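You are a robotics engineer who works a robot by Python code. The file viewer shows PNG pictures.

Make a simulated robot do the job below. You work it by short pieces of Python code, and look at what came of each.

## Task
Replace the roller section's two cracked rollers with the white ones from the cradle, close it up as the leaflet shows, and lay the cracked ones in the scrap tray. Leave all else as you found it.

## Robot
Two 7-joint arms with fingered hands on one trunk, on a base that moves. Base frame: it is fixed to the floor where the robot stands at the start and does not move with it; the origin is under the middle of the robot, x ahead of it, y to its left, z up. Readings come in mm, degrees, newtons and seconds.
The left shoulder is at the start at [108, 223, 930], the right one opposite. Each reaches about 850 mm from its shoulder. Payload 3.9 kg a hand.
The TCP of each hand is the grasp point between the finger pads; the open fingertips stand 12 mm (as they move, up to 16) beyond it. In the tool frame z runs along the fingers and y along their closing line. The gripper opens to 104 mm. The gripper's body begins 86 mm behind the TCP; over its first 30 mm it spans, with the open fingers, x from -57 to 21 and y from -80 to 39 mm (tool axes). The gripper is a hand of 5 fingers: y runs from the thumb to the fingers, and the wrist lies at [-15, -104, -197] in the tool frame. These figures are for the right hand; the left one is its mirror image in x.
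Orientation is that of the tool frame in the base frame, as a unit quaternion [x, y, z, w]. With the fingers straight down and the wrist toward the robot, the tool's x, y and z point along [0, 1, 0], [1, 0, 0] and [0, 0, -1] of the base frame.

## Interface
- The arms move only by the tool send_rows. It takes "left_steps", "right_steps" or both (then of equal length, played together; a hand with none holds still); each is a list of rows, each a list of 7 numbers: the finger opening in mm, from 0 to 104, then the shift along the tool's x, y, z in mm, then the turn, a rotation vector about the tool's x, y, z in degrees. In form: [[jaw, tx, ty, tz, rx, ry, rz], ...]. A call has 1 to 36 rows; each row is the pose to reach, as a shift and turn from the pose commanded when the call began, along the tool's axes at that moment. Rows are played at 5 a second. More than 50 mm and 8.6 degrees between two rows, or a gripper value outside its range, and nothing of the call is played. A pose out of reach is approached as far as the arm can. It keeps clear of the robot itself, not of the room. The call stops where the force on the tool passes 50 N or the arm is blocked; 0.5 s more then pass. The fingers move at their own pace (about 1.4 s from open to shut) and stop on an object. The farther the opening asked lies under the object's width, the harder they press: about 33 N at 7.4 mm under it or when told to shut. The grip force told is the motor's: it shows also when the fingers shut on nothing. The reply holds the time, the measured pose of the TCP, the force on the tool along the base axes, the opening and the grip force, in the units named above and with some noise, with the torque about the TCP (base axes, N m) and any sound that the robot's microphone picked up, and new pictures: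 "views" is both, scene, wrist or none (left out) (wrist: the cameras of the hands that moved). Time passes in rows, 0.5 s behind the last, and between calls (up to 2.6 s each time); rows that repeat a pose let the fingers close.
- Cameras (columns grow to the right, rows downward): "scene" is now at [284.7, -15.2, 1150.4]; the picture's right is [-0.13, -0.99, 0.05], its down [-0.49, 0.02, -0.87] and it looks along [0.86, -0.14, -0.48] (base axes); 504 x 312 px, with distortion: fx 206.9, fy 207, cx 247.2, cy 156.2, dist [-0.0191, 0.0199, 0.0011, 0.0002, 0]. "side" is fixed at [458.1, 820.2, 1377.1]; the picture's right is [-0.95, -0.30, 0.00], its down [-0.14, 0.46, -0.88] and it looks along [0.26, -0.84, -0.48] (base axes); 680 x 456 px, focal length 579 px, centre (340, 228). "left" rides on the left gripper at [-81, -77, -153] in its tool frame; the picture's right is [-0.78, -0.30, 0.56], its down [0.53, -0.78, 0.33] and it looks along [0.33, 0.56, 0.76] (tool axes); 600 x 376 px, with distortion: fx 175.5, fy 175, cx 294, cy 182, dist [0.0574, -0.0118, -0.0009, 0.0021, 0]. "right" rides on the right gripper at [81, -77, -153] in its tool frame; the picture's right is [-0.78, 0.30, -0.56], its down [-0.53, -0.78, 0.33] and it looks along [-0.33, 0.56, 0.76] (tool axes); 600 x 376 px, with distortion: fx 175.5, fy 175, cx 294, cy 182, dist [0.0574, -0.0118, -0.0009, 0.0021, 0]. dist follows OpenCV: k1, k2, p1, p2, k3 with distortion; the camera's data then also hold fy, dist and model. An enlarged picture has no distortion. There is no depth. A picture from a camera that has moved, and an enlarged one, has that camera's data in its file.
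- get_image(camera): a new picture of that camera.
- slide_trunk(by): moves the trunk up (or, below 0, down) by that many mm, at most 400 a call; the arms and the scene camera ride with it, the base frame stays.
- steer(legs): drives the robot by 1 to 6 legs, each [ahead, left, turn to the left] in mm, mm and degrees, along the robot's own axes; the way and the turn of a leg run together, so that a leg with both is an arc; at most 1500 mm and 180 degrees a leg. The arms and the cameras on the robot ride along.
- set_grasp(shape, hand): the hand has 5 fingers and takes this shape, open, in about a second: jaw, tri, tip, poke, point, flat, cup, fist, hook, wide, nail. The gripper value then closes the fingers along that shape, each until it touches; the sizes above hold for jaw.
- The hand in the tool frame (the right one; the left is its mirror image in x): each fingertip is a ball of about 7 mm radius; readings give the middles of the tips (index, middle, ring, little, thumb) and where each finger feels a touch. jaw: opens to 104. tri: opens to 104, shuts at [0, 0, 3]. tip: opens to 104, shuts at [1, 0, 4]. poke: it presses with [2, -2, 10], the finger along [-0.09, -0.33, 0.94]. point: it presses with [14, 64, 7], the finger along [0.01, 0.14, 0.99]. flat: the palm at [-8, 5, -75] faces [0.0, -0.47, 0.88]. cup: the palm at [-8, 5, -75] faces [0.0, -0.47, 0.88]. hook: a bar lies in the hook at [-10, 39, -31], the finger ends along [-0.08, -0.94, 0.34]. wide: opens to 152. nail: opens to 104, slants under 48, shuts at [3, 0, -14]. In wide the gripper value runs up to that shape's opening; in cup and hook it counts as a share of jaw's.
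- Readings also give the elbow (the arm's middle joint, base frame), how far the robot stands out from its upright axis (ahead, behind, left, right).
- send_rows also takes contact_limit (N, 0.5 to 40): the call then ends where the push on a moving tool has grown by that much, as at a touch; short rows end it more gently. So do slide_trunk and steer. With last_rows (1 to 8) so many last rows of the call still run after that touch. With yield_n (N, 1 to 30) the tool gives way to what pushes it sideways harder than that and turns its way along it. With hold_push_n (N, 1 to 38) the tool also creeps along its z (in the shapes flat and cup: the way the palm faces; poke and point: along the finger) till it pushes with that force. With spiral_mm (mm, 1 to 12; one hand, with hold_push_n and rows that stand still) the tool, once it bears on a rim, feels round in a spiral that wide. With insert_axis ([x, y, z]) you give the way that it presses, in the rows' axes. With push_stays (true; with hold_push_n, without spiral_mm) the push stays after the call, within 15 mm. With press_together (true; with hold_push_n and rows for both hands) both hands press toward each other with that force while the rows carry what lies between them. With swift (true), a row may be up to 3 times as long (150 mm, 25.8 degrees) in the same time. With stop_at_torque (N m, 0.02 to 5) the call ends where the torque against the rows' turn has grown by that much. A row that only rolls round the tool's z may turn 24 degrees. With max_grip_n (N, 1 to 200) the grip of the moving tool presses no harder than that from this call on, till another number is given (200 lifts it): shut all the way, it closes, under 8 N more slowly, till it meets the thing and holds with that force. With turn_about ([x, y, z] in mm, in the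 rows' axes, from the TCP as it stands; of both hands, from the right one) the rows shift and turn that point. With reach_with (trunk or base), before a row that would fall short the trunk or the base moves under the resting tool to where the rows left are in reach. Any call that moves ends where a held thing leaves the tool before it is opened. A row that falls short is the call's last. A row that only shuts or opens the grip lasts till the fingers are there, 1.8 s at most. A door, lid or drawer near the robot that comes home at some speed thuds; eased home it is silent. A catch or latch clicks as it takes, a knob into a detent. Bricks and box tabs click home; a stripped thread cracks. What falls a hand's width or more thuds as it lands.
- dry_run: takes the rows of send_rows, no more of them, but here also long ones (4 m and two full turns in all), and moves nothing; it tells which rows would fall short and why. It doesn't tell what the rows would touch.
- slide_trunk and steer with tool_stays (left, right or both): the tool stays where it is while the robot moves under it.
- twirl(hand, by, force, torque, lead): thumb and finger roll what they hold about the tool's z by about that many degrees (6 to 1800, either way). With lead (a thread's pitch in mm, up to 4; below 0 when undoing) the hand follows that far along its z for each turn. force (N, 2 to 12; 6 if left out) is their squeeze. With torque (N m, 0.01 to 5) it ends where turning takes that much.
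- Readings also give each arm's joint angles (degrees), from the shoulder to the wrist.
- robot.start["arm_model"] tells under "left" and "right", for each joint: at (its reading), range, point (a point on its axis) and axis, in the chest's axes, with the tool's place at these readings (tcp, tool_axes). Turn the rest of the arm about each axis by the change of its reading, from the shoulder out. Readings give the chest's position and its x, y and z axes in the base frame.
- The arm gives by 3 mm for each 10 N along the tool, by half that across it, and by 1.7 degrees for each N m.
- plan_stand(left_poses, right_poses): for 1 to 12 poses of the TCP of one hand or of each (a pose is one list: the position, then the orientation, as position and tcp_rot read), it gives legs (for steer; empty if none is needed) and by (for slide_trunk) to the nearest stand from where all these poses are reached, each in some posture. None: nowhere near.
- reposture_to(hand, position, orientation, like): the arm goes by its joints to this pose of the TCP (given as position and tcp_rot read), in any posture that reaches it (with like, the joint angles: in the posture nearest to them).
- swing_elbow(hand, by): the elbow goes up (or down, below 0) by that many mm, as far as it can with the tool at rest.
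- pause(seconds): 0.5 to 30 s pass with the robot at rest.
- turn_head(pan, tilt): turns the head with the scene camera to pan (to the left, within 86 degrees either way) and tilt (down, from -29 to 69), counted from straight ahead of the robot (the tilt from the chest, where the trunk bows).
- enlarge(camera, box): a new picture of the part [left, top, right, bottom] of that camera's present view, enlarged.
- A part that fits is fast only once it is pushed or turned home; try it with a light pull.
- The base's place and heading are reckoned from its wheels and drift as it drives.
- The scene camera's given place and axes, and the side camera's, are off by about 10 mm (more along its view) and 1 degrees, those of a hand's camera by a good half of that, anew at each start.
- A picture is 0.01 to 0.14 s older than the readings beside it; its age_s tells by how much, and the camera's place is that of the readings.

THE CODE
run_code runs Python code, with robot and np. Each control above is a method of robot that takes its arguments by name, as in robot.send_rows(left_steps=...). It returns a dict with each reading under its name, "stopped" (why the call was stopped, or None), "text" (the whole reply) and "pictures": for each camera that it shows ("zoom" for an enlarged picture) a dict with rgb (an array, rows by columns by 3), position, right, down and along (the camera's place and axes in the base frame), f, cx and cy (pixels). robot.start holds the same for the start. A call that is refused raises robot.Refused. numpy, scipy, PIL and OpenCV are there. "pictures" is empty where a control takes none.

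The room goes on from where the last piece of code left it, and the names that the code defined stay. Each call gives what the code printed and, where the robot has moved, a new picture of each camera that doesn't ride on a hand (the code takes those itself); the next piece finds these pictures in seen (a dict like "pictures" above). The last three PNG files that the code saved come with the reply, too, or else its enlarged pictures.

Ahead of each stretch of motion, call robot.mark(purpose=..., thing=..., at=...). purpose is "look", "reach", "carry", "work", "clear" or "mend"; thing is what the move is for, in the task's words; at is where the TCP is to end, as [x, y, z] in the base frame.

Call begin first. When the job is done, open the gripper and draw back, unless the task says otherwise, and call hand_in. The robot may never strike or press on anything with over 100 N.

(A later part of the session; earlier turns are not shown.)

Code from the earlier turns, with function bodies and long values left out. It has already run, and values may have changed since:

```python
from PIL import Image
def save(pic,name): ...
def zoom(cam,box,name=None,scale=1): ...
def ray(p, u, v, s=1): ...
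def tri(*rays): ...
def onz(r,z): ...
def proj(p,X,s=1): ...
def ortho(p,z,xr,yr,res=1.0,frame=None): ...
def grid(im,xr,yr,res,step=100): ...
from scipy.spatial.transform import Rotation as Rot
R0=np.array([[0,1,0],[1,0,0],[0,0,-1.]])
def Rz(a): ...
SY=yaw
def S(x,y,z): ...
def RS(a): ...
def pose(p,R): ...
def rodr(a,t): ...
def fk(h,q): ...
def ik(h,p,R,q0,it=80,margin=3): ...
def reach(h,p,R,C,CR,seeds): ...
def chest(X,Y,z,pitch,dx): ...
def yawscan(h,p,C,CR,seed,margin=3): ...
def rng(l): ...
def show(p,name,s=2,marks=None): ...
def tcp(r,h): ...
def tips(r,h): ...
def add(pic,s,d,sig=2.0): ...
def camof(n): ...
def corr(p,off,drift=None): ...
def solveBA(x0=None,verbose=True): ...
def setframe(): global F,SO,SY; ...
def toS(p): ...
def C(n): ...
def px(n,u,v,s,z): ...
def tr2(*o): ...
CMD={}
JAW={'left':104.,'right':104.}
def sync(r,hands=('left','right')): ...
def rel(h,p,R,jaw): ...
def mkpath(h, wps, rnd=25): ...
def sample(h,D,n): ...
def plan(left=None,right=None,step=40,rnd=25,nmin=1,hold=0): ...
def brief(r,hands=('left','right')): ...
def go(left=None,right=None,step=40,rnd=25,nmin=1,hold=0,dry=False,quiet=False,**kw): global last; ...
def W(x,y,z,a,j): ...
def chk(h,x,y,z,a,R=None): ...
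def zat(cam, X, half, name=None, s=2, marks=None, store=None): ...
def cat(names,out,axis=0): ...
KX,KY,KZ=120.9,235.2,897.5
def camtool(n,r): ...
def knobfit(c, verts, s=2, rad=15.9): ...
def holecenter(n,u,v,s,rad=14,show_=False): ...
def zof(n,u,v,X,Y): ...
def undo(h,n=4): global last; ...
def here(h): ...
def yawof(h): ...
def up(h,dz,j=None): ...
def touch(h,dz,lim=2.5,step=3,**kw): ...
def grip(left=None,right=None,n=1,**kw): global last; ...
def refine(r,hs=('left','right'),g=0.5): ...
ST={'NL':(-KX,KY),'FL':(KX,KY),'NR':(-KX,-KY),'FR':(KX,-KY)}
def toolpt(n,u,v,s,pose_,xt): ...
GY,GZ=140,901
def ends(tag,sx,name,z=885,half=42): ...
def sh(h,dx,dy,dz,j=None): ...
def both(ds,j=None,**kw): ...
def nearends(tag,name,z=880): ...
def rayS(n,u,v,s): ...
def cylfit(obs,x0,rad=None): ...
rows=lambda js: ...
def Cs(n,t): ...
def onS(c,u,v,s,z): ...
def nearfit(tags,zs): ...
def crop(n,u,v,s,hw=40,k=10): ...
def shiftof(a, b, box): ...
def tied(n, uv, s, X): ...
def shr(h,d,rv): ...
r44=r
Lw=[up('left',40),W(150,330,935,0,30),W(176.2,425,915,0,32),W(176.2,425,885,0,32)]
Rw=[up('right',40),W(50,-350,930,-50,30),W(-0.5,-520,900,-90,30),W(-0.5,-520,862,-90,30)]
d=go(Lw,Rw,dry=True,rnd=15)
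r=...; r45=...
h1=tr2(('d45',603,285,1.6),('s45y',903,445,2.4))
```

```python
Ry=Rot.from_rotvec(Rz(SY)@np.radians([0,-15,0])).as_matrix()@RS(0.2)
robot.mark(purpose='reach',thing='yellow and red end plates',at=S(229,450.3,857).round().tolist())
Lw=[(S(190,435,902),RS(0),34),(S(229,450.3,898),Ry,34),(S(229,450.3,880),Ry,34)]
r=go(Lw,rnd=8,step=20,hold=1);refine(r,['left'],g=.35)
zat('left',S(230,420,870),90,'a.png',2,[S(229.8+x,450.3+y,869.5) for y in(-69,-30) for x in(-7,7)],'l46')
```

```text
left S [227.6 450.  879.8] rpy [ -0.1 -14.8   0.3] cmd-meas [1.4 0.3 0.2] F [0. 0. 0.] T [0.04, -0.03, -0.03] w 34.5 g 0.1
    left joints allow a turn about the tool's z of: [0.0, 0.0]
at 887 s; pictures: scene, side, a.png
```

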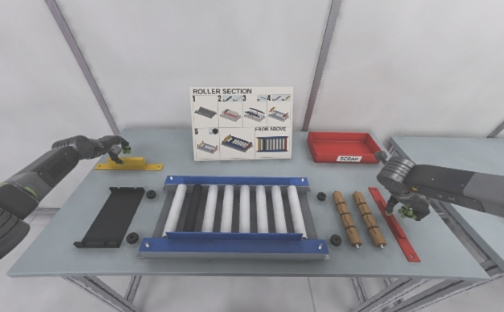

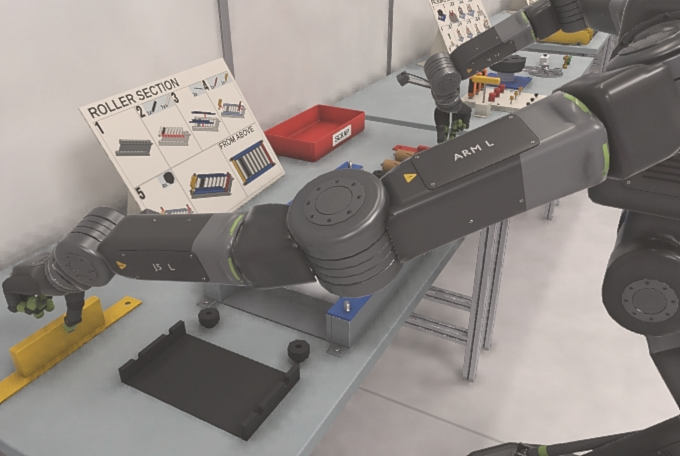

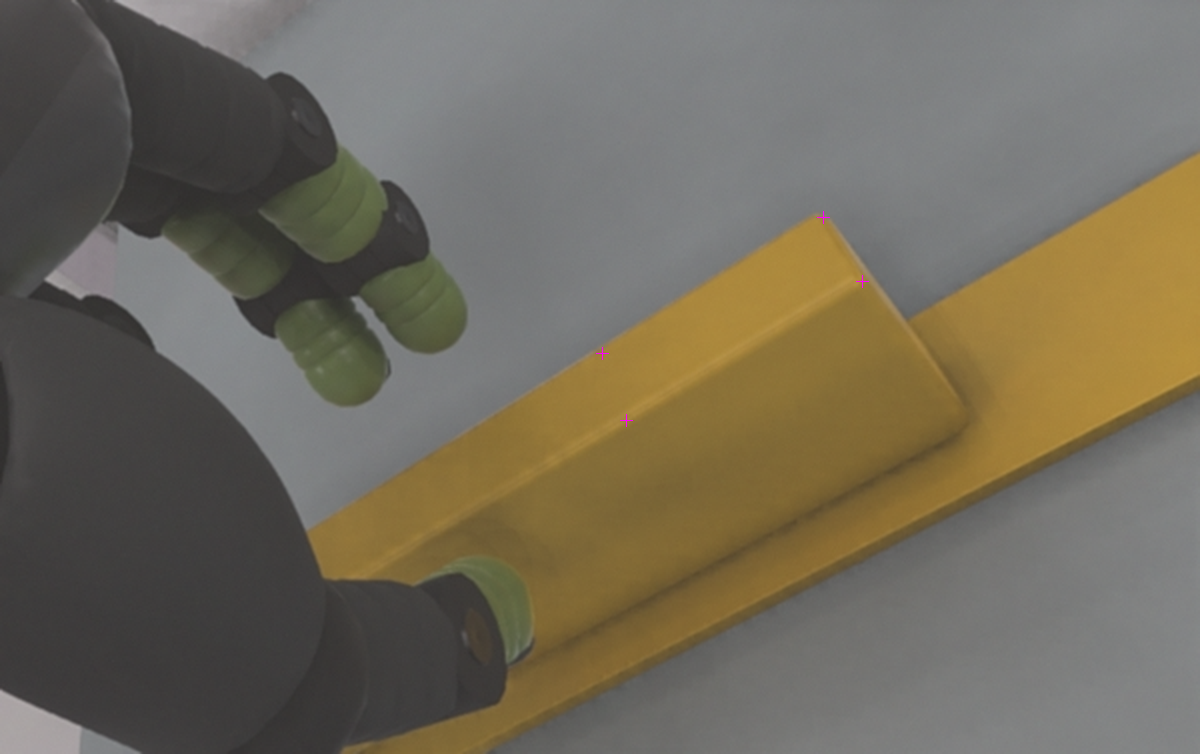

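```python
r=go([(S(229,450.3,859),Ry,32)],[W(-1,-521,836.6,-90,27)],step=7,contact_limit=5,hold=1);refine(r,g=.3)
if not r['stopped']:
    r=grip(0,0,n=2,max_grip_n=20);refine(r,g=.2);print(r['left_fingertips'],r['left_joint angles'])
    robot.mark(purpose='carry',thing='yellow and red end plates',at=S(0,235,912).round().tolist())
    r=go([sh('left',-3,-1,15),sh('left',-25,-10,45)],[up('right',50)],step=12,rnd=6);r47=r
    zat('side',S(200,430,880),115,'a.png',1.6,None,'d47')
    zat('left',S(205,360,880),90,'b.png',2,None,'l47')
```

```text
left S [229.1 450.9 859.3] rpy [ -0.2 -15.2   0.4] cmd-meas [-0.1 -0.6 -0.3] F [-0.3  0.1  0.9] T [0.01, 0.0, 0.03] w 33.1 g 0.0
right S [   1.1 -520.2  836.8] rpy [ -0.1  -0.4 -89.7] cmd-meas [-2.1 -0.8 -0.2] F [ 0.1 -1.   0.2] T [-0.0, 0.01, -0.01] w 26.2 g 0.1
    left joints allow a turn about the tool's z of: [0.0, 0.0]
    right joints allow a turn about the tool's z of: [70.0, -80.0]
left S [229.3 450.4 859.1] rpy [ -0.2 -15.2   0.4] cmd-meas [-0.3  0.1 -0. ] F [ 0.2 -0.7  1.1] T [-0.02, 0.04, -0.01] w 10.8 g 19.8
right S [   1.  -520.4  836.8] rpy [ -0.1  -0.4 -89.8] cmd-meas [-1.3 -0.3 -0.1] F [-0.2  0.3 -0.7] T [-0.02, 0.02, -0.08] w 7.0 g 19.4
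    left_mean force: [0.11, -0.25, 0.2]
    left_touch: [[-8.6, 7.7, 3.0], [9.7, 7.7, 1.7], -, -, [0.0, -9.5, 2.7]]
    right_mean force: [0.09, 0.26, 0.35]
    right_touch: [[10.9, 7.4, 4.5], [-9.1, 7.1, 4.1], -, -, [0.1, -8.8, 2.8]]
    left joints allow a turn about the tool's z of: [0.0, 0.0]
    right joints allow a turn about the tool's z of: [70.0, -80.0]
[[-7.4, 11.3, 4.1], [10.7, 12.2, 4.1], [25.4, -6.2, -61.5], [36.2, -8.1, -68.5], [-0.4, -13.8, 2.2]] [60.7, 36.4, -55.6, 29.8, 84.3, -26.5, -23.8]
left S [203.8 439.  904.2] rpy [ -0.2 -15.2   0.4] cmd-meas [ 0.3  1.4 -0.1] F [-0.5 -0.6 -2. ] T [-0.02, 0.03, -0.02] w 10.4 g 19.7
right S [   0.4 -520.5  885.8] rpy [ -0.1  -0.2 -89.7] cmd-meas [-0.5 -0.1  0.9] F [ 0.3 -0.6 -1.8] T [0.01, 0.01, 0.03] w 7.1 g 20.1
    left_touch: [[-7.9, 7.1, 2.4], [10.4, 7.4, 2.6], -, -, [0.8, -9.4, 3.1]]
    right_touch: [[10.1, 7.4, 4.0], [-9.6, 7.3, 4.6], -, -, [-0.1, -8.6, 3.0]]
    left joints allow a turn about the tool's z of: [0.0, 0.0]
    right joints allow a turn about the tool's z of: [80.0, -80.0]
at 893 s; pictures: scene, side, a.png, b.png
```

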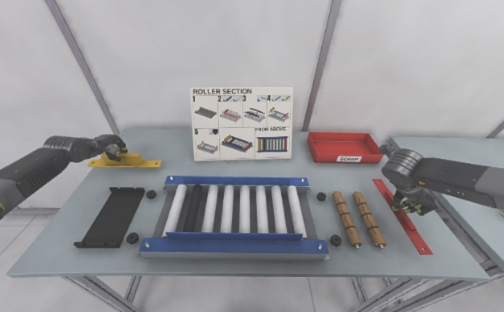

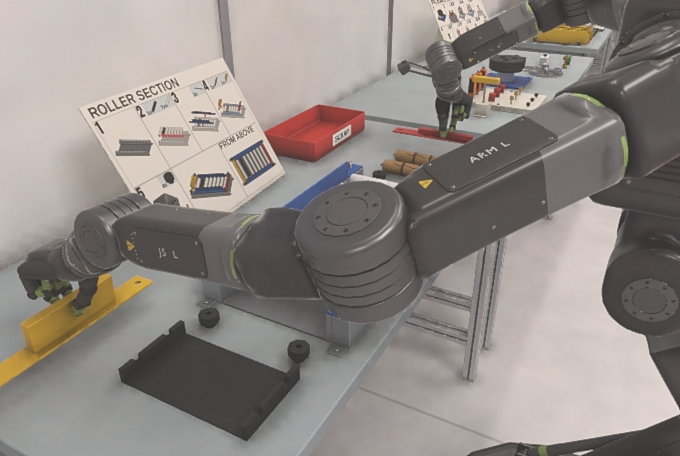

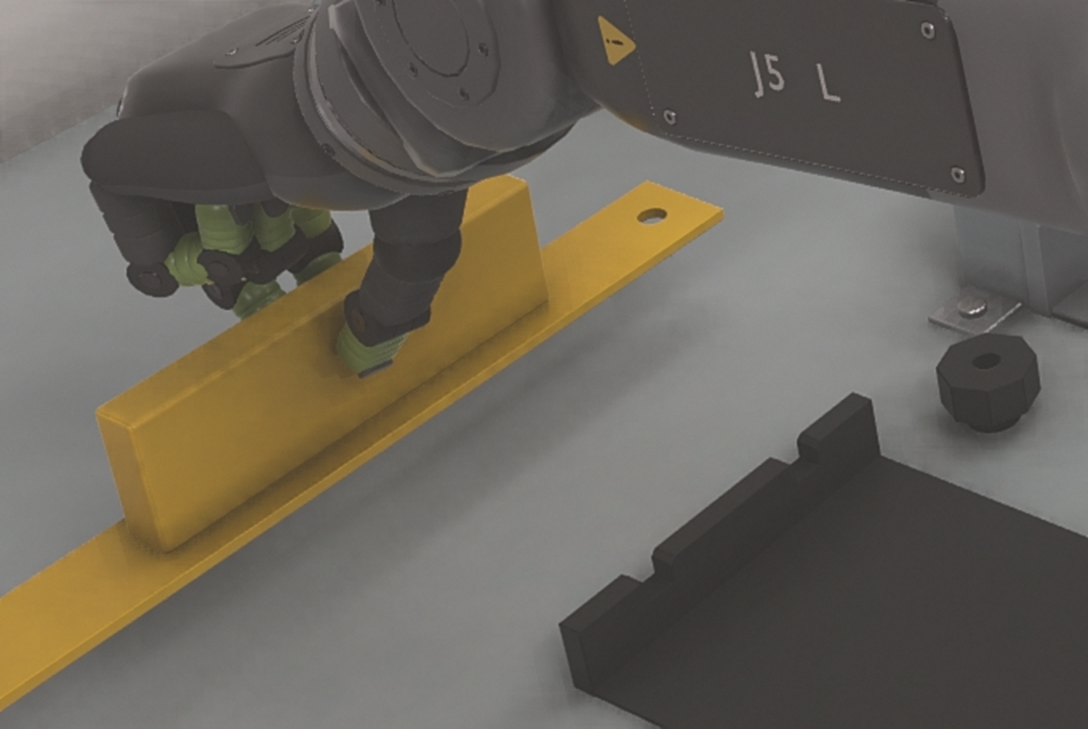

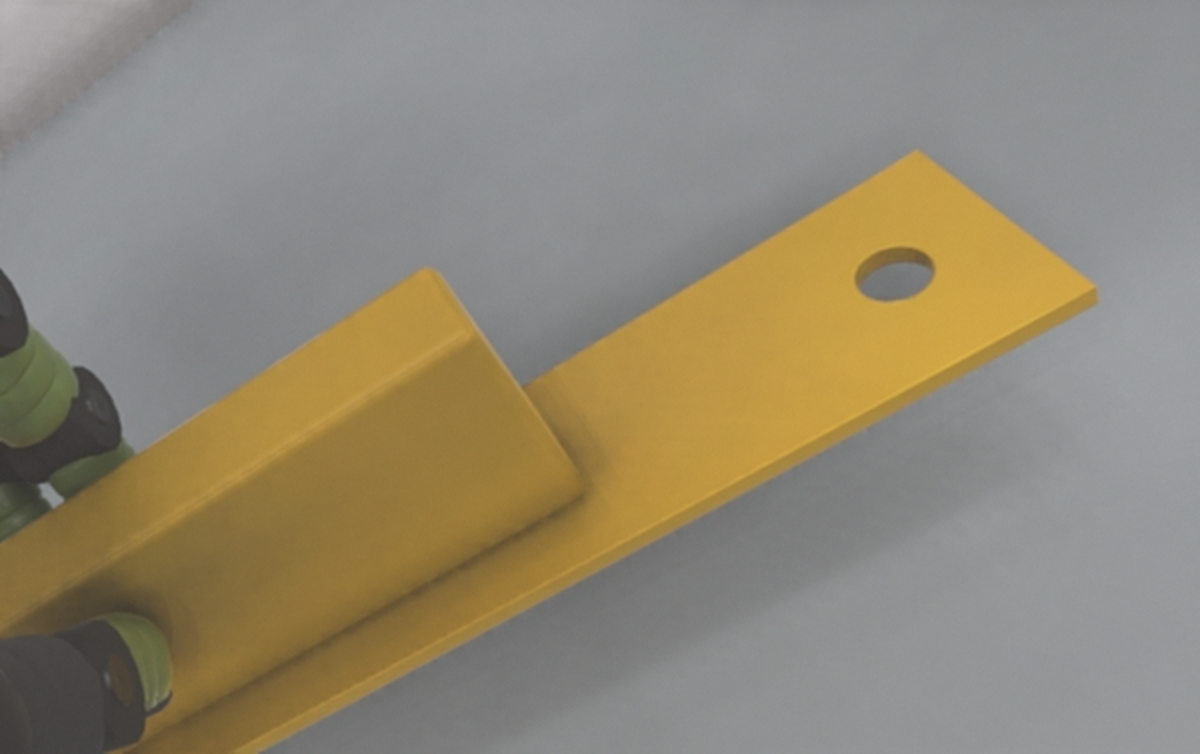

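```python
def RT(a,p): return Rz(SY+a)@Rot.from_euler('y',p,degrees=True).as_matrix()@R0
robot.mark(purpose='carry',thing='yellow and red end plates',at=S(0,235,913).round().tolist())
Lw=[(S(130,410,945),RT(-15,-15),0),(S(15,300,945),RT(-90,-15),0),(S(0,235.6,945),RT(-90,-15),0),(S(0,235.6,933),RT(-90,-15),0)]
Rw=[W(0,-420,920,-90,0),W(0,-235.2,920,-90,0),W(0,-235.2,909.5,-90,0)]
d=go(Lw,Rw,dry=True,rnd=10,step=30)
if 'every row' in d['text']:
    r=go(Lw,Rw,rnd=10,step=30,hold=1);r48=r
    zat('left',S(-KX,KY,885),55,'t1.png',1.5,[S(-KX,KY,887.3)],'l48')
    zat('right',S(KX,-KY,885),55,'t2.png',1.5,[S(KX,-KY,887.3)],'r48')
    cat(['t1.png','t2.png'],'a.png')
    for k,(x,y) in ST.items(): zat('scene',S(x,y,885),42,'t'+k+'.png',1.5,[S(x,y,887.3)],'s48'+k)
    cat(['tFL.png','tFR.png'],'t1.png',1);cat(['tNL.png','tNR.png'],'t2.png',1);cat(['t1.png','t2.png'],'b.png')
    zat('side',S(KX,KY,890),57,'c.png',1.5,[S(KX,KY,887.3)],'d48')
```

```text
22 rows: every row is in reach
left fingertips at the last pose, as now bent (base frame): [[754.0, 147.0, 932.0], [772.0, 144.0, 933.0], [793.0, 174.0, 995.0], [805.0, 174.0, 1000.0], [767.0, 170.0, 927.0]]
right fingertips at the last pose, as now bent (base frame): [[681.0, -317.0, 906.0], [662.0, -314.0, 906.0], [649.0, -294.0, 975.0], [638.0, -291.0, 980.0], [676.0, -290.0, 907.0]]
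left S [  0.2 235.  932.7] rpy [ -0.  -15.2 -89.8] cmd-meas [-0.2  0.6  0.3] F [ 0.4  1.2 -0.9] T [0.03, 0.01, -0.02] w 10.0 g 19.6
right S [   0.9 -235.9  909.6] rpy [ -0.    0.2 -89.8] cmd-meas [-0.9  0.7 -0.1] F [-0.   0.7 -1.5] T [-0.03, -0.03, 0.01] w 7.3 g 20.3
    left_touch: [[-8.9, 6.3, 1.9], [9.7, 7.2, 3.3], -, -, [0.9, -10.6, 2.5]]
    right_touch: [[8.6, 7.8, 4.4], [-8.2, 7.1, 3.5], -, -, [-0.1, -9.5, 3.0]]
    left joints allow a turn about the tool's z of: [110.0, -220.0]
    right joints allow a turn about the tool's z of: [220.0, -120.0]
at 898 s; pictures: scene, side, a.png, b.png, c.png
```

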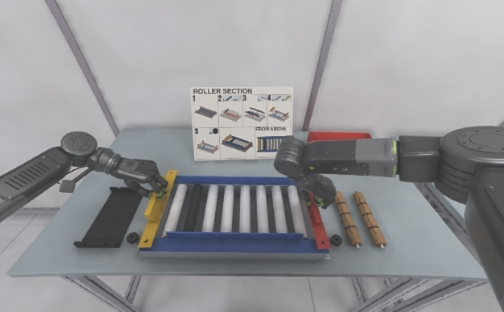

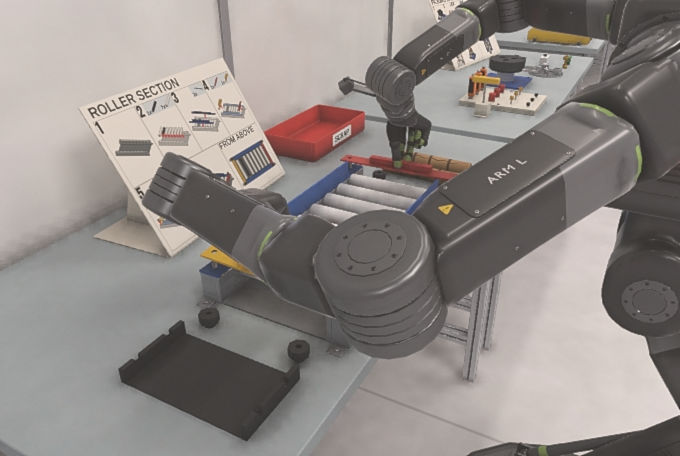

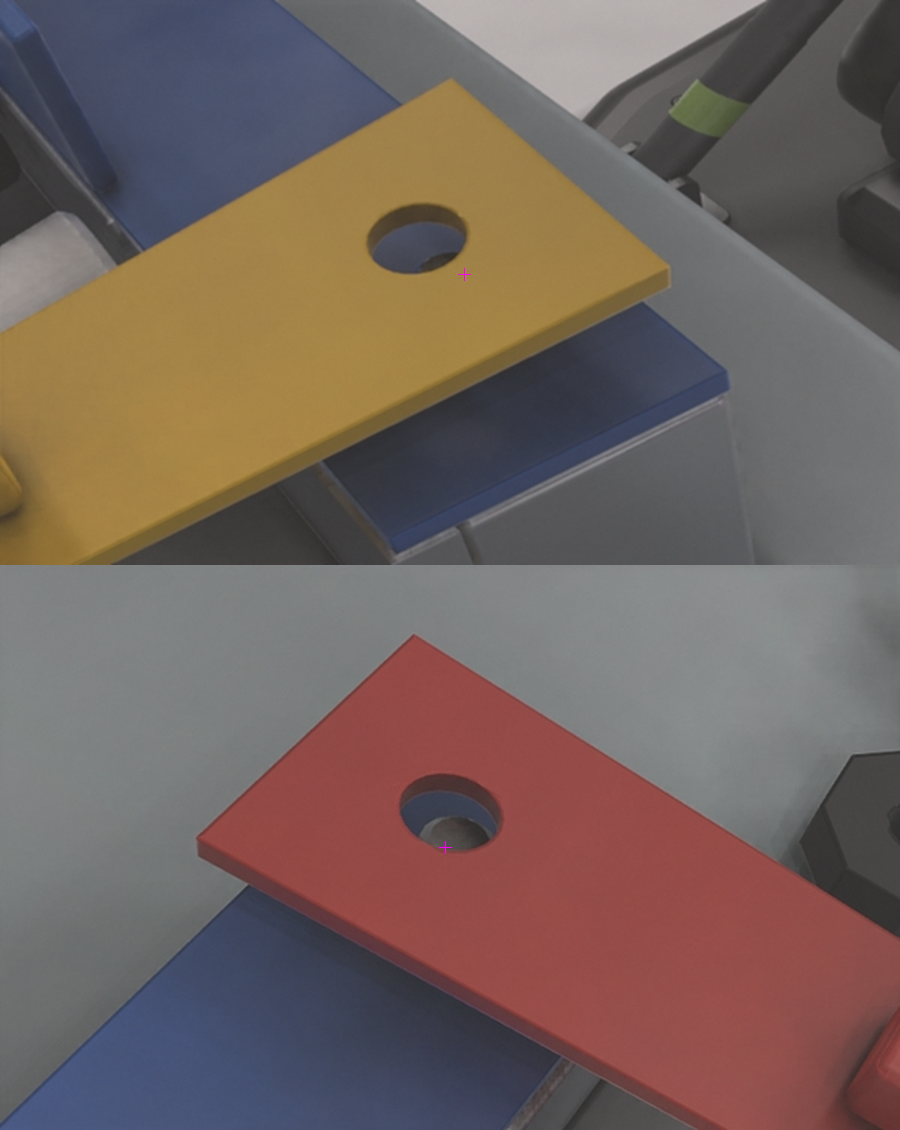

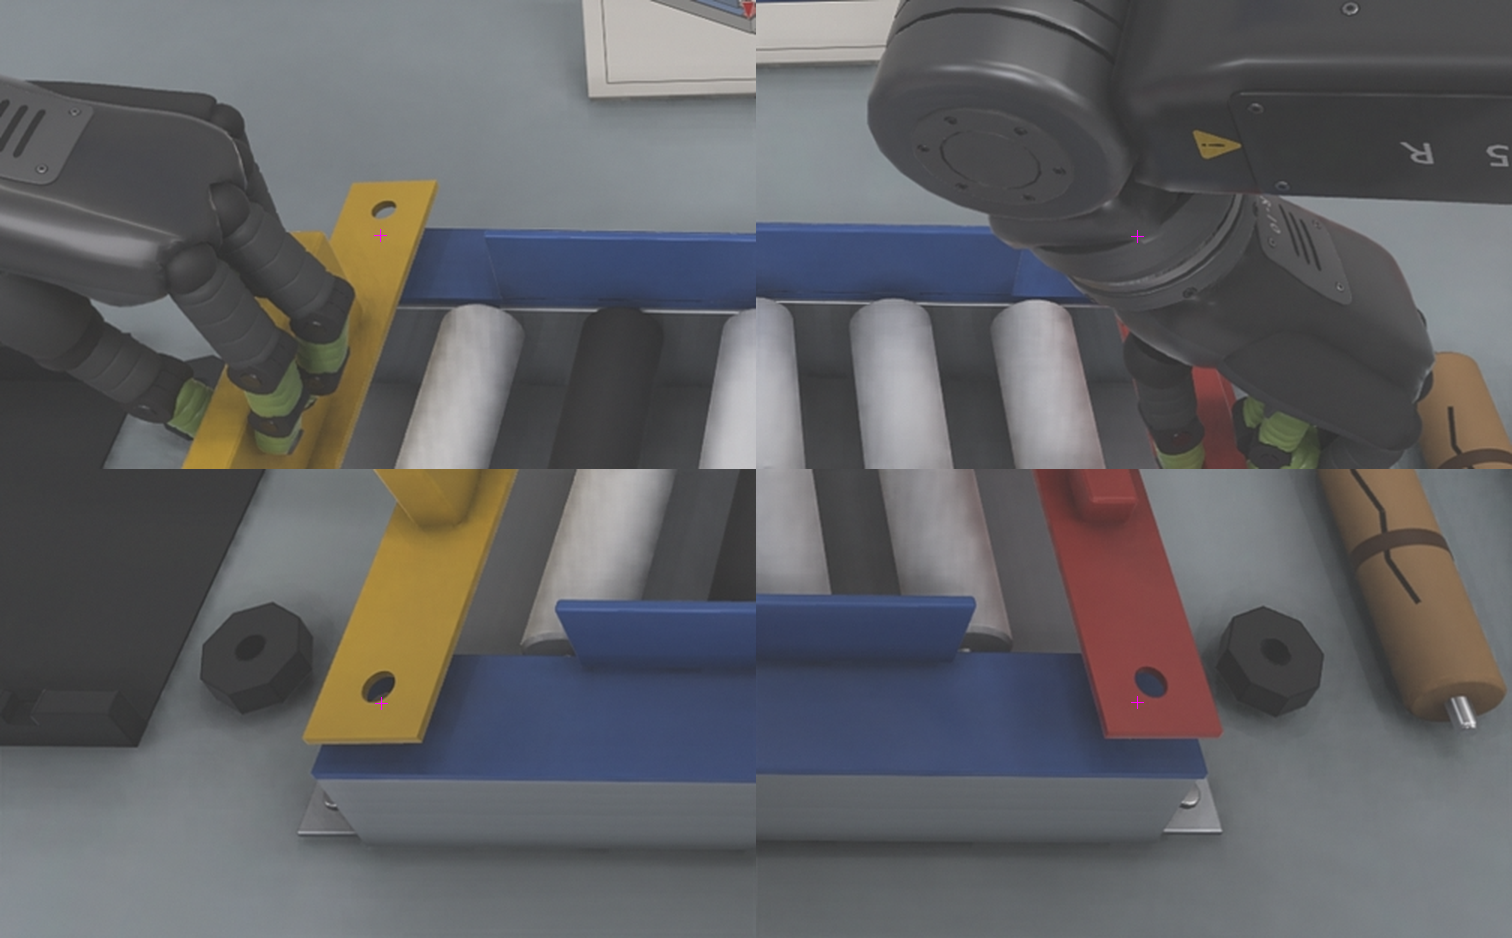

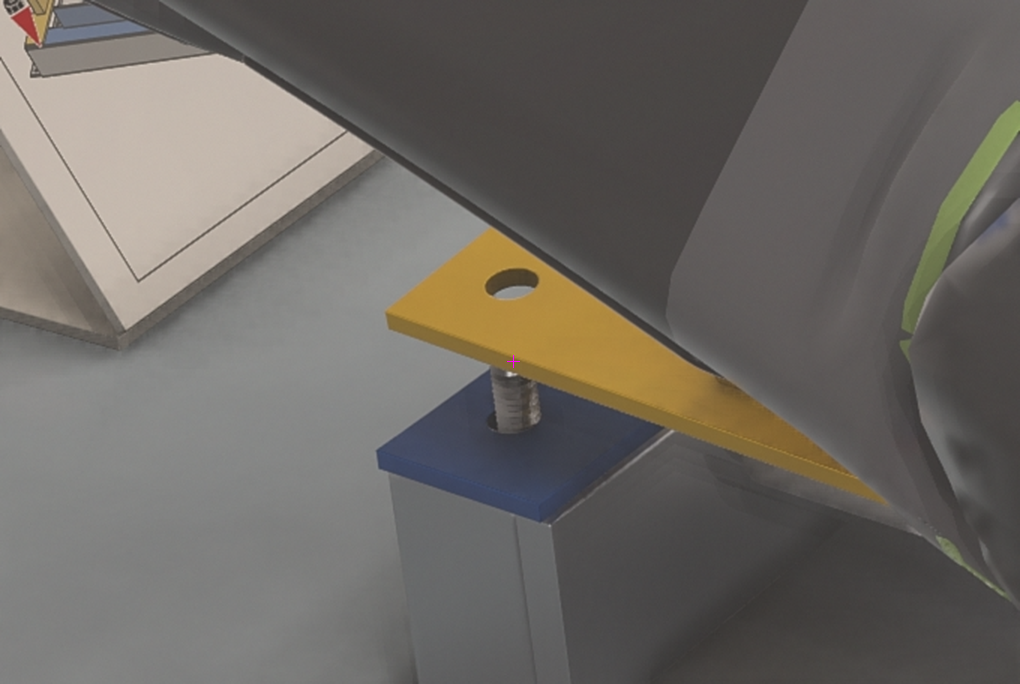

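```python
zat('side',S(KX,-KY,890),57,'t1.png',1.5,[S(KX,-KY,887.3)],'d48FR');zat('side',S(-KX,-KY,890),57,'t2.png',1.5,[S(-KX,-KY,887.3)],'d48NR');cat(['t1.png','t2.png'],'a.png')
zat('right',S(-KX,-KY,890),50,'b.png',1.5,[S(-KX,-KY,887.3)],'r48n')
cr=[crop('s41L',378,245,1.5),crop('s41R',1137-756,245,1.5),crop('s48NL',378,235,1.5),crop('s48NR',1145-756,225,1.5),crop('s48FL',384,225,1.5),crop('s45L',380,245,1.5)]
print([c[1] for c in cr]);Image.fromarray(np.vstack([np.hstack([cr[2*i][0],cr[2*i+1][0]]) for i in range(3)])).resize((1200,1260)).save('c.png')
print(shiftof('s41L','s48NL',(180,215,300,270)),shiftof('s41R','s48NR',(240,215,340,270)),shiftof('s45L','s48FL',(290,195,450,250)))
```

```text
[(212, 135, 10), (214, 135, 10), (212, 128, 10), (219, 122, 10), (216, 122, 10), (213, 135, 10)]
([2.39, -0.88], 0.9563882350921631) ([-0.1, -0.12], 0.9810165166854858) ([2.35, -0.76], 0.9855701327323914)
at 898 s; pictures: a.png, b.png, c.png
```

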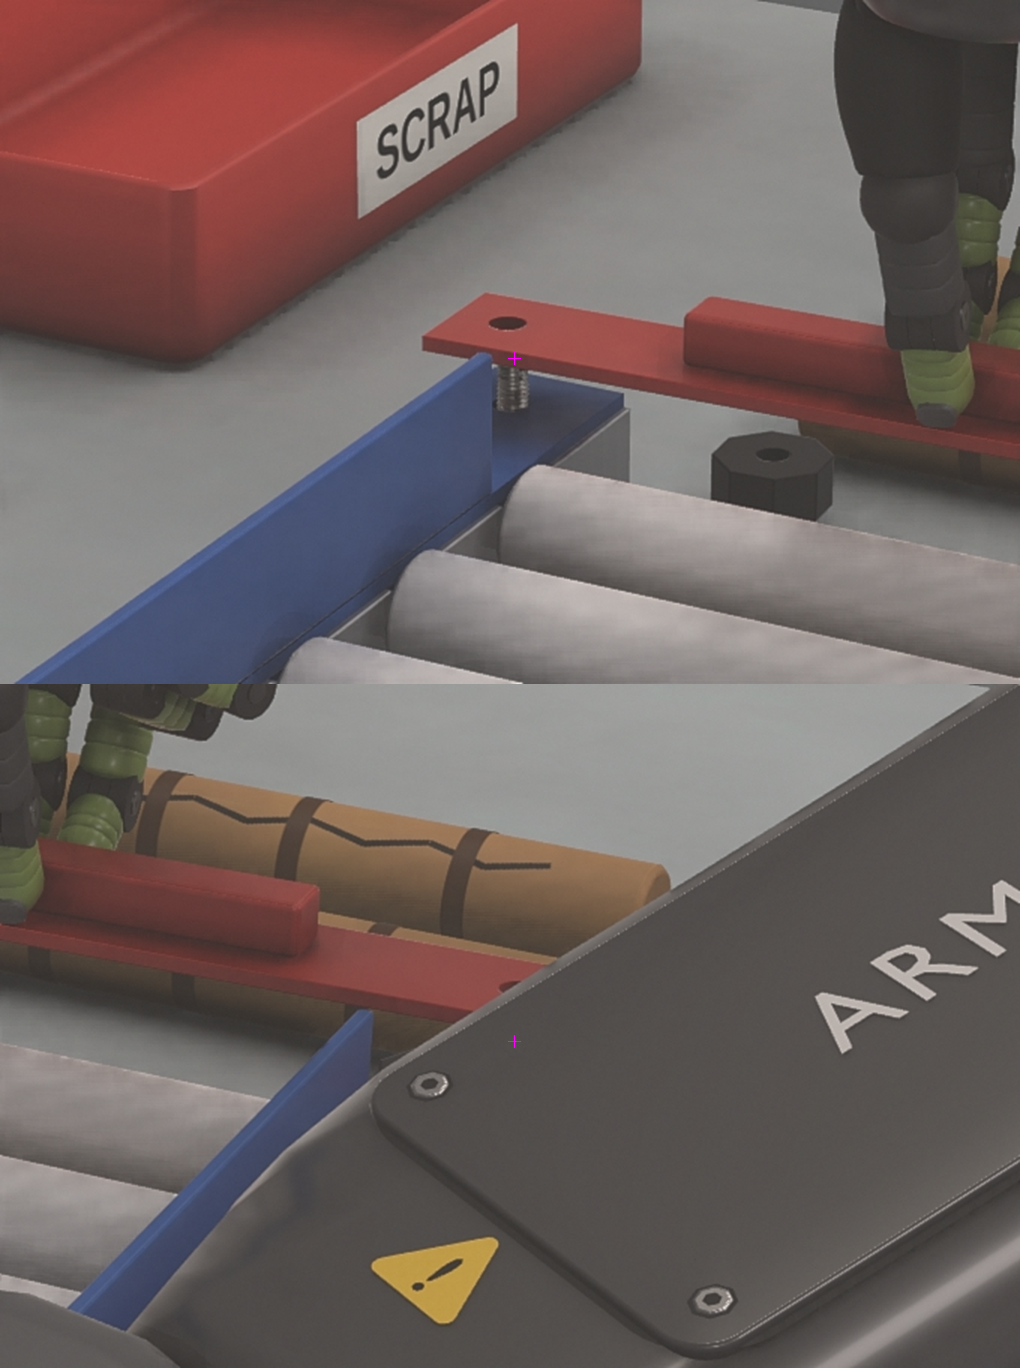

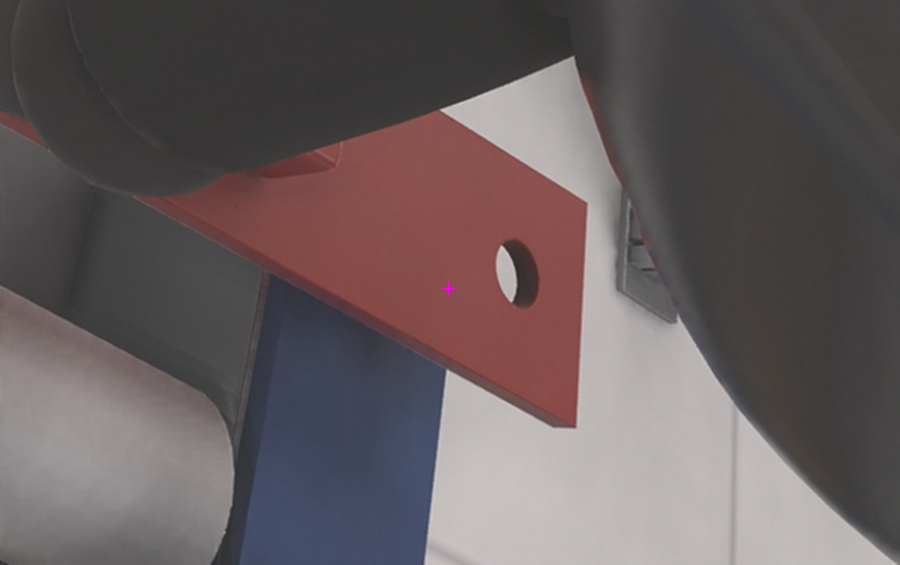

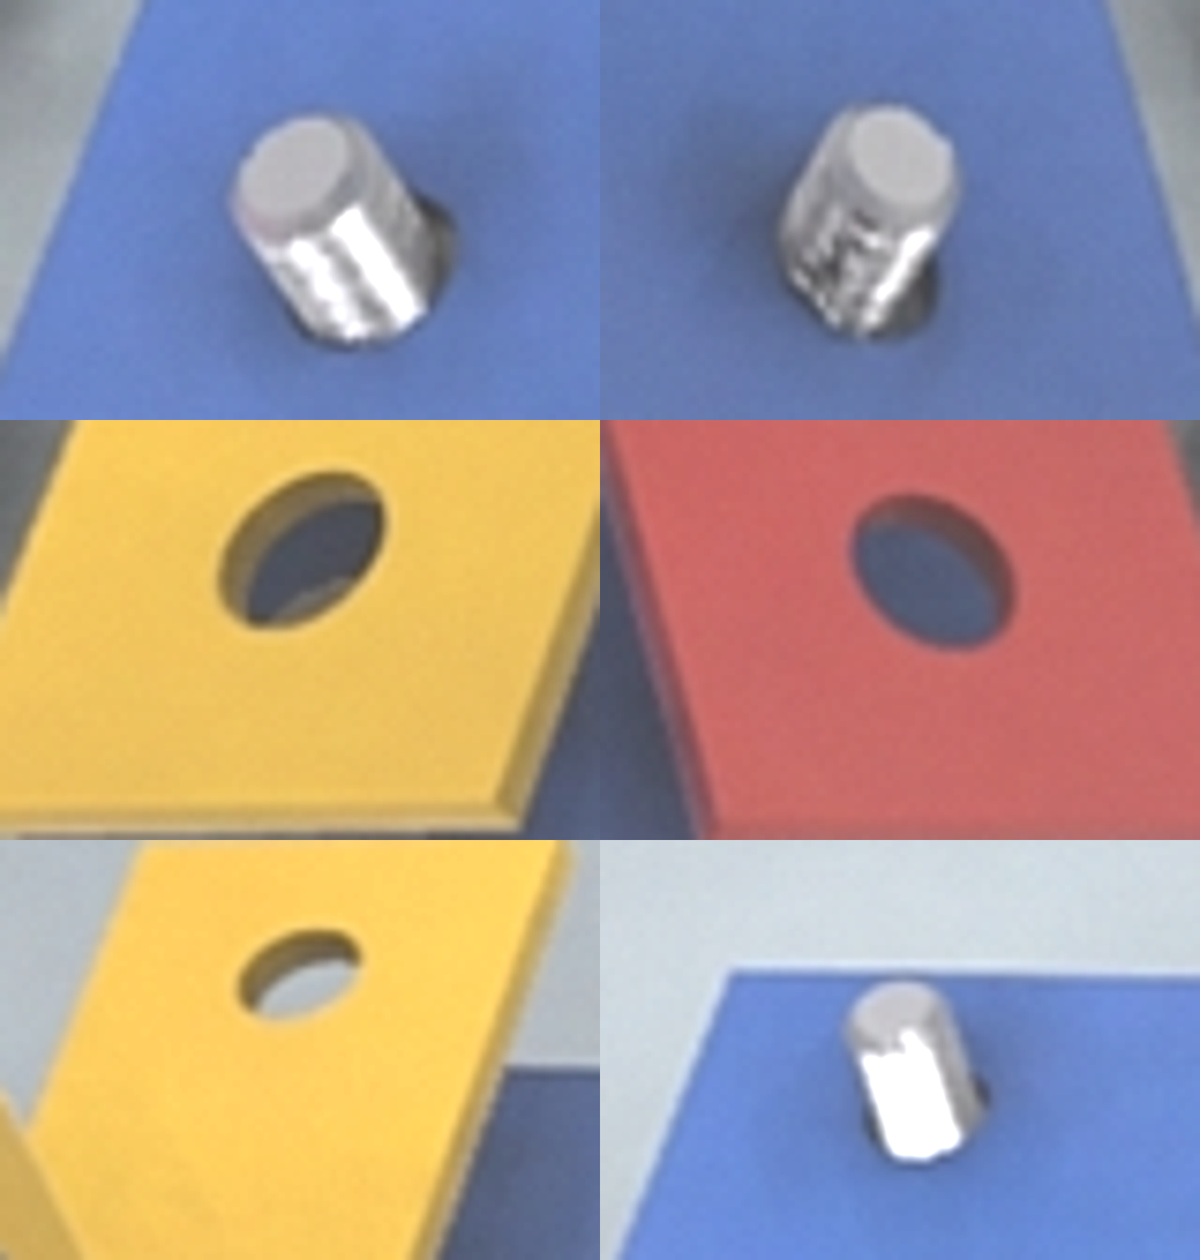

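```python
def T3(*rs):
    X,e=tri(*rs);return toS(X),np.round(e,2).tolist()
cFL=tied('s48FL',(254.25,156.45),1,(KX,KY,887.3));cNL=tied('s48NL',(253.3,155.7),1,(-KX,KY,887.3));cNR=tied('s48NR',(253.7,155.1),1,(-KX,-KY,887.3))
cD=tied('d48',(512,358),1.5,(KX,KY,887.3))
yF=T3(ray(cFL,255.6,139.7),ray(cD,512,284,1.5));print('yellow far',yF)
railc=onS(tied('l17',(448,254),1.5,(-KX,KY,887.3)),709,374,1.5,870.2);print(railc)
for c in(tied('l48',(447,274),1.5,(-KX,KY,887.3)),tied('l48',(724,398),1.5,railc)):
    yN=T3(ray(cNL,251.8,145.0),ray(c,417,238,1.5));print('yellow near',yN)
print('roll',T3(ray(c,452,78,1.5),ray(cNL,212+510/7.5,128+(803-420)/7.5)),T3(ray(c,668,268,1.5),ray(cNL,304,739-469,1.5)))
cH=tied('r48',(459,838-565),1.5,(KX,-KY,887.3));cE=tied('d48FR',(512,359),1.5,(KX,-KY,887.3))
print('red far',T3(ray(cH,451,812-565,1.5),ray(cE,507,323,1.5)))
cHn=Cs('r48n',np.zeros(3));cHn['position']=cH['position']
cEn=Cs('d48NR',np.zeros(3));cEn['position']=cE['position']
print('red near',T3(ray(cNR,263.0,141.8),ray(cHn,517,274,1.5)),T3(ray(cNR,263.0,141.8),ray(cEn,520,305,1.5)))
```

```text
yellow far (array([121.9, 231.7, 900.7]), [0.02, 0.02])
[-135.3  255.5  870.2]
yellow near (array([-119.6,  234.1,  894.7]), [0.02, 0.02])
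yellow near (array([-119.6,  234.3,  894.5]), [0.23, 0.23])
roll (array([-135. ,  216.7,  894.8]), [0.49, 0.49]) (array([-134.3,  251.2,  892. ]), [0.33, 0.33])
red far (array([ 120.8, -232.2,  898. ]), [0.01, 0.01])
red near (array([-120.5, -236. ,  899.2]), [0.37, 0.37]) (array([-121.1, -235.8,  900.5]), [0.09, 0.09])
at 898 s; pictures: none, as the robot has not moved
```

```python
def align(h,far,near,ycen,ztop,roll=0):
    far=np.array(far);near=np.array(near);c=(far+near)/2;d=far-near
    rv=np.array([np.radians(roll),np.arctan2(d[2],d[0]),-np.arctan2(d[1],d[0])])
    Q=Rz(SY)@Rot.from_rotvec(rv).as_matrix()@Rz(SY).T
    p=S(0,ycen,ztop)+Q@(CMD[h][0]-S(*c));print(h,'turn',np.degrees(rv),'shift',toS(p)-here(h))
    return (p,Q@CMD[h][1],JAW[h])
robot.mark(purpose='carry',thing='yellow and red end plates',at=S(0,235,929).round().tolist())
r=go([align('left',(121.9,231.7,900.7),(-119.6,234.2,894.6),KY,894,4.2)],[align('right',(120.8,-232.2,898),(-120.8,-235.9,899.8),-KY,894)],step=10,nmin=4,hold=1,contact_limit=5);r49=r
zat('left',S(-KX,KY,885),55,'t1.png',1.5,[S(-KX,KY,887.3)],'l49')
zat('right',S(KX,-KY,885),55,'t2.png',1.5,[S(KX,-KY,887.3)],'r49')
cat(['t1.png','t2.png'],'a.png')
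for k,(x,y) in ST.items(): zat('scene',S(x,y,885),42,None,1.5,None,'s49'+k)
zat('side',S(KX,KY,890),57,'t1.png',1.5,[S(KX,KY,887.3)],'d49');zat('side',S(KX,-KY,890),57,'t2.png',1.5,[S(KX,-KY,887.3)],'d49FR');cat(['t1.png','t2.png'],'b.png')
cr=[crop('s49NL',378,235,1.5),crop('s49NR',1145-756,225,1.5),crop('s49FL',384,225,1.5)]
print([c[1] for c in cr]);Image.fromarray(np.hstack([c[0] for c in cr])).resize((1200,280)).save('c.png')
print(shiftof('s48NL','s49NL',(180,215,300,270)),shiftof('s48NR','s49NR',(240,215,340,270)),shiftof('s48FL','s49FL',(290,195,450,250)))
```

```text
left turn [4.2 1.4 0.6] shift [-0.3 -0.4 -3.5]
right turn [ 0.  -0.4 -0.9] shift [-0.1 -1.1 -4.9]
left S [ -0.4 233.7 930.5] rpy [ -1.6 -11.1 -88.9] cmd-meas [ 0.1  1.5 -1. ] F [ 0.5  0.1 -2. ] T [-0.05, -0.01, 0.0] w 10.0 g 20.0
right S [  -0.4 -238.2  905.2] rpy [  0.2   0.  -90.7] cmd-meas [ 0.3  1.9 -0.6] F [-0.2 -0.  -1.2] T [-0.02, 0.04, -0.01] w 7.3 g 20.2
    left_touch: [[-7.5, 6.4, 2.4], [10.5, 6.4, 2.4], -, -, [0.8, -10.3, 2.4]]
    right_touch: [[7.8, 6.9, 4.0], [-7.6, 7.8, 4.3], -, -, [-0.9, -8.5, 2.5]]
    left joints allow a turn about the tool's z of: [110.0, -220.0]
    right joints allow a turn about the tool's z of: [220.0, -120.0]
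[(212, 128, 10), (219, 122, 10), (216, 122, 10)]
([-0.37, 0.14], 0.9860122799873352) ([-0.11, 0.06], 0.9939454197883606) ([-0.25, 0.06], 0.9980000257492065)
at 900 s; pictures: scene, side, a.png, b.png, c.png
```

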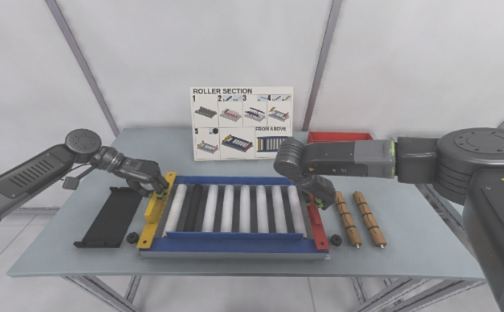

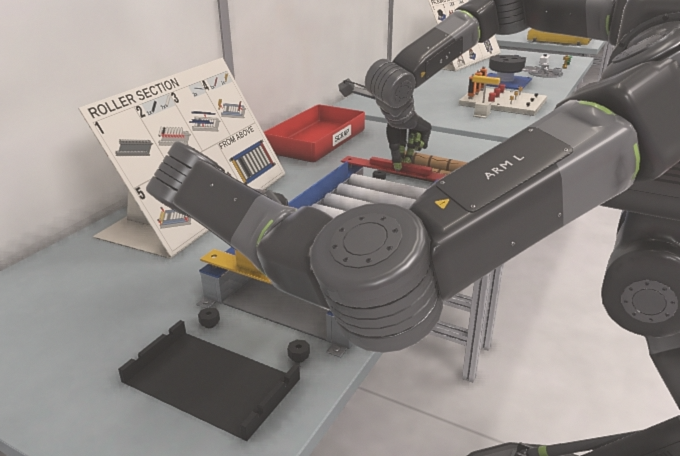

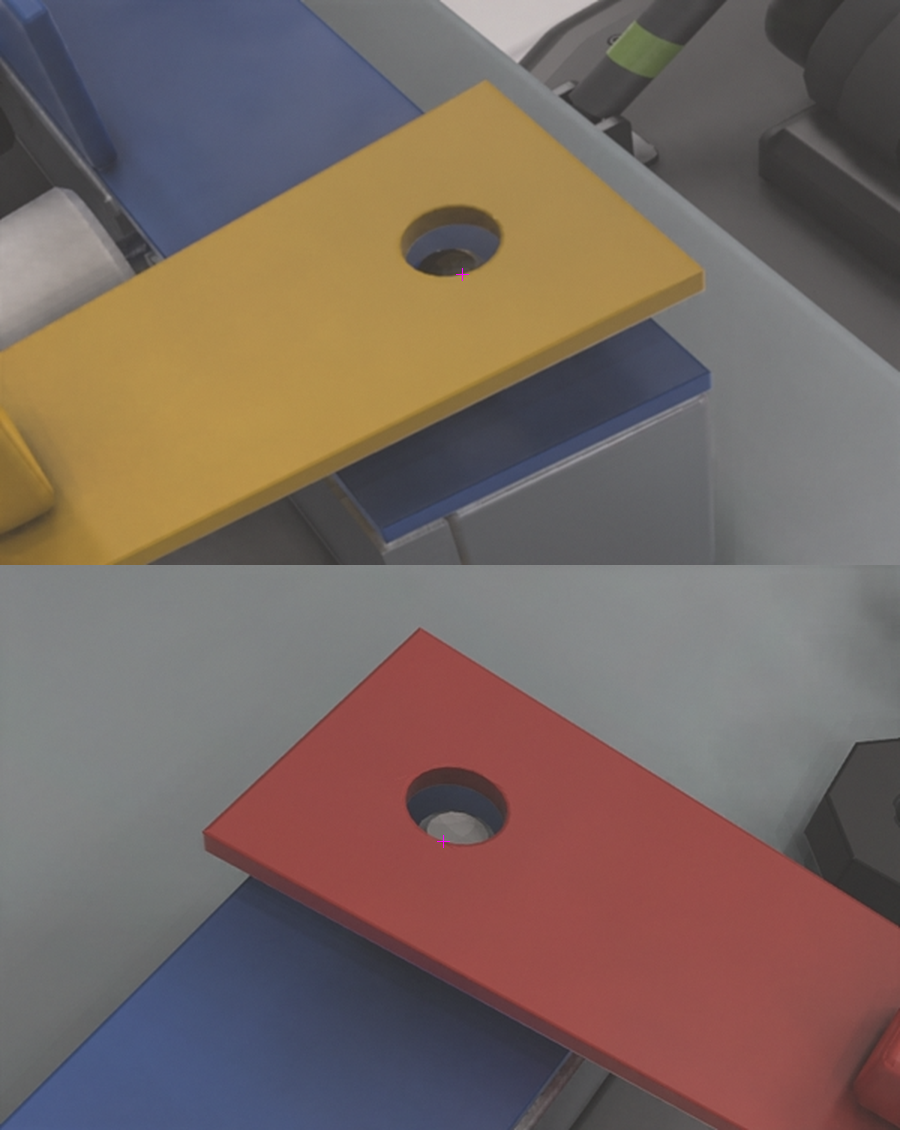

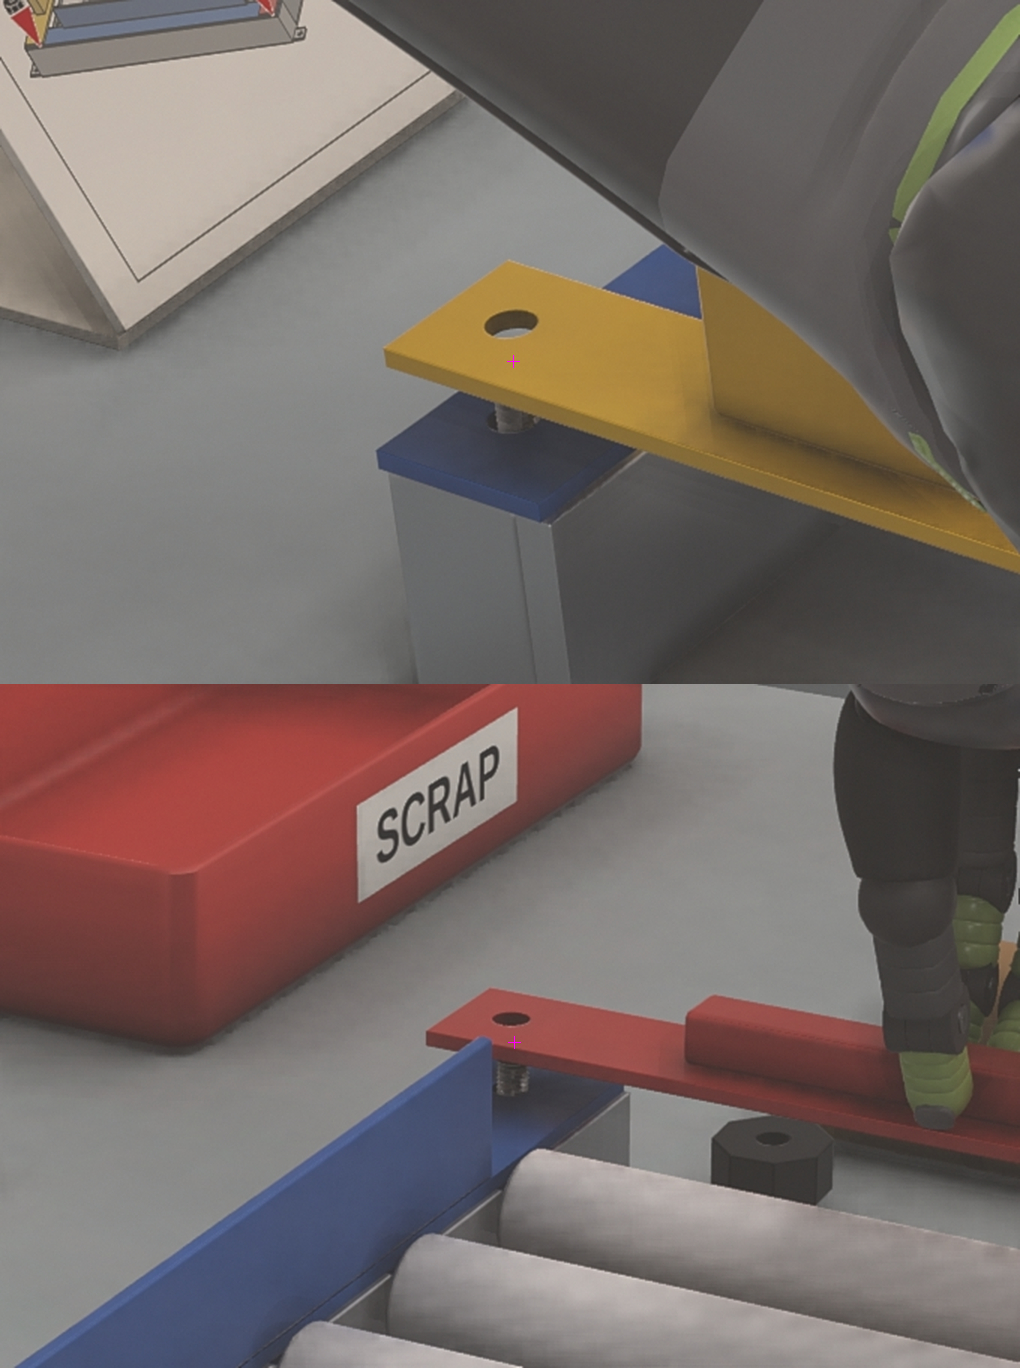

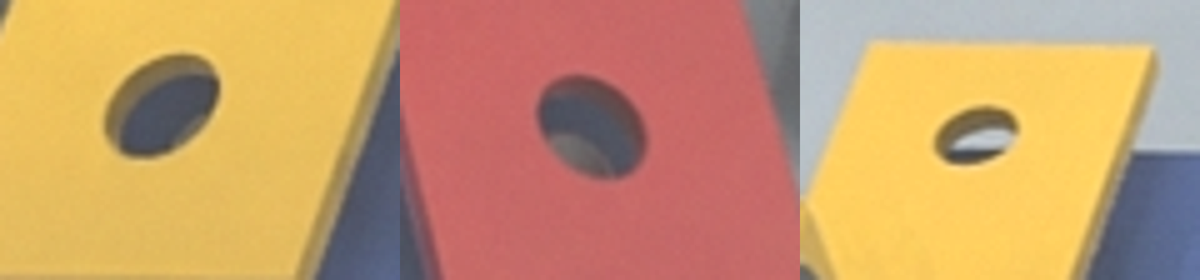

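```python
cFL=tied('s49FL',(254.0,156.5),1,(KX,KY,887.3));cNL=tied('s49NL',(252.95,155.85),1,(-KX,KY,887.3));cNR=tied('s49NR',(253.6,155.15),1,(-KX,-KY,887.3))
yF=T3(ray(cFL,216+176.5/5-.5,122+136.5/5-.5),ray(tied('d49',(512,358),1.5,(KX,KY,887.3)),511,324,1.5))
yN=T3(ray(cNL,212+162.5/5-.5,128+106.5/5-.5),ray(tied('l49',(707,397),1.5,railc),451,241,1.5))
rF=T3(ray(tied('r49',(459,836-565),1.5,(KX,-KY,887.3)),457,806-565,1.5),ray(tied('d49FR',(512,359),1.5,(KX,-KY,887.3)),511,1019-684,1.5))
rN=onS(cNR,219+192.5/5-.5,122+127.5/5-.5,1,894)
print(yF,yN,rF,rN)
err=max(np.linalg.norm(yF[0][:2]-[KX,KY]),np.linalg.norm(yN[0][:2]-[-KX,KY]),np.linalg.norm(rF[0][:2]-[KX,-KY]),np.linalg.norm(rN[:2]-[-KX,-KY]));print(err)
if err<1.3:
    robot.mark(purpose='carry',thing='yellow end plate',at=S(0,235,913).round().tolist())
    r=touch('left',20,lim=5,step=2.2)
    robot.mark(purpose='carry',thing='red end plate',at=S(0,-236,889).round().tolist())
    r=touch('right',20,lim=5,step=2.2);r50=r
    for k,(x,y) in ST.items(): zat('scene',S(x,y,885),42,'t'+k+'.png',1.5,None,'s50'+k)
    zat('right',S(KX,-KY,880),55,'tFR.png',1.26,None,'r50');Image.open('tFR.png').resize(Image.open('tFL.png').size).save('tFR.png')
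    cat(['tFL.png','tFR.png'],'t1.png',1);cat(['tNL.png','tNR.png'],'t2.png',1);cat(['t1.png','t2.png'],'b.png')
```

```text
(array([120.1, 235.2, 894.7]), [0.05, 0.05]) (array([-121.4,  236.7,  894.9]), [0.11, 0.11]) (array([ 121.4, -235.2,  893.6]), [0.18, 0.18]) [-120.3 -235.1  894. ]
1.6212856679489065
at 900 s; pictures: none, as the robot has not moved
```

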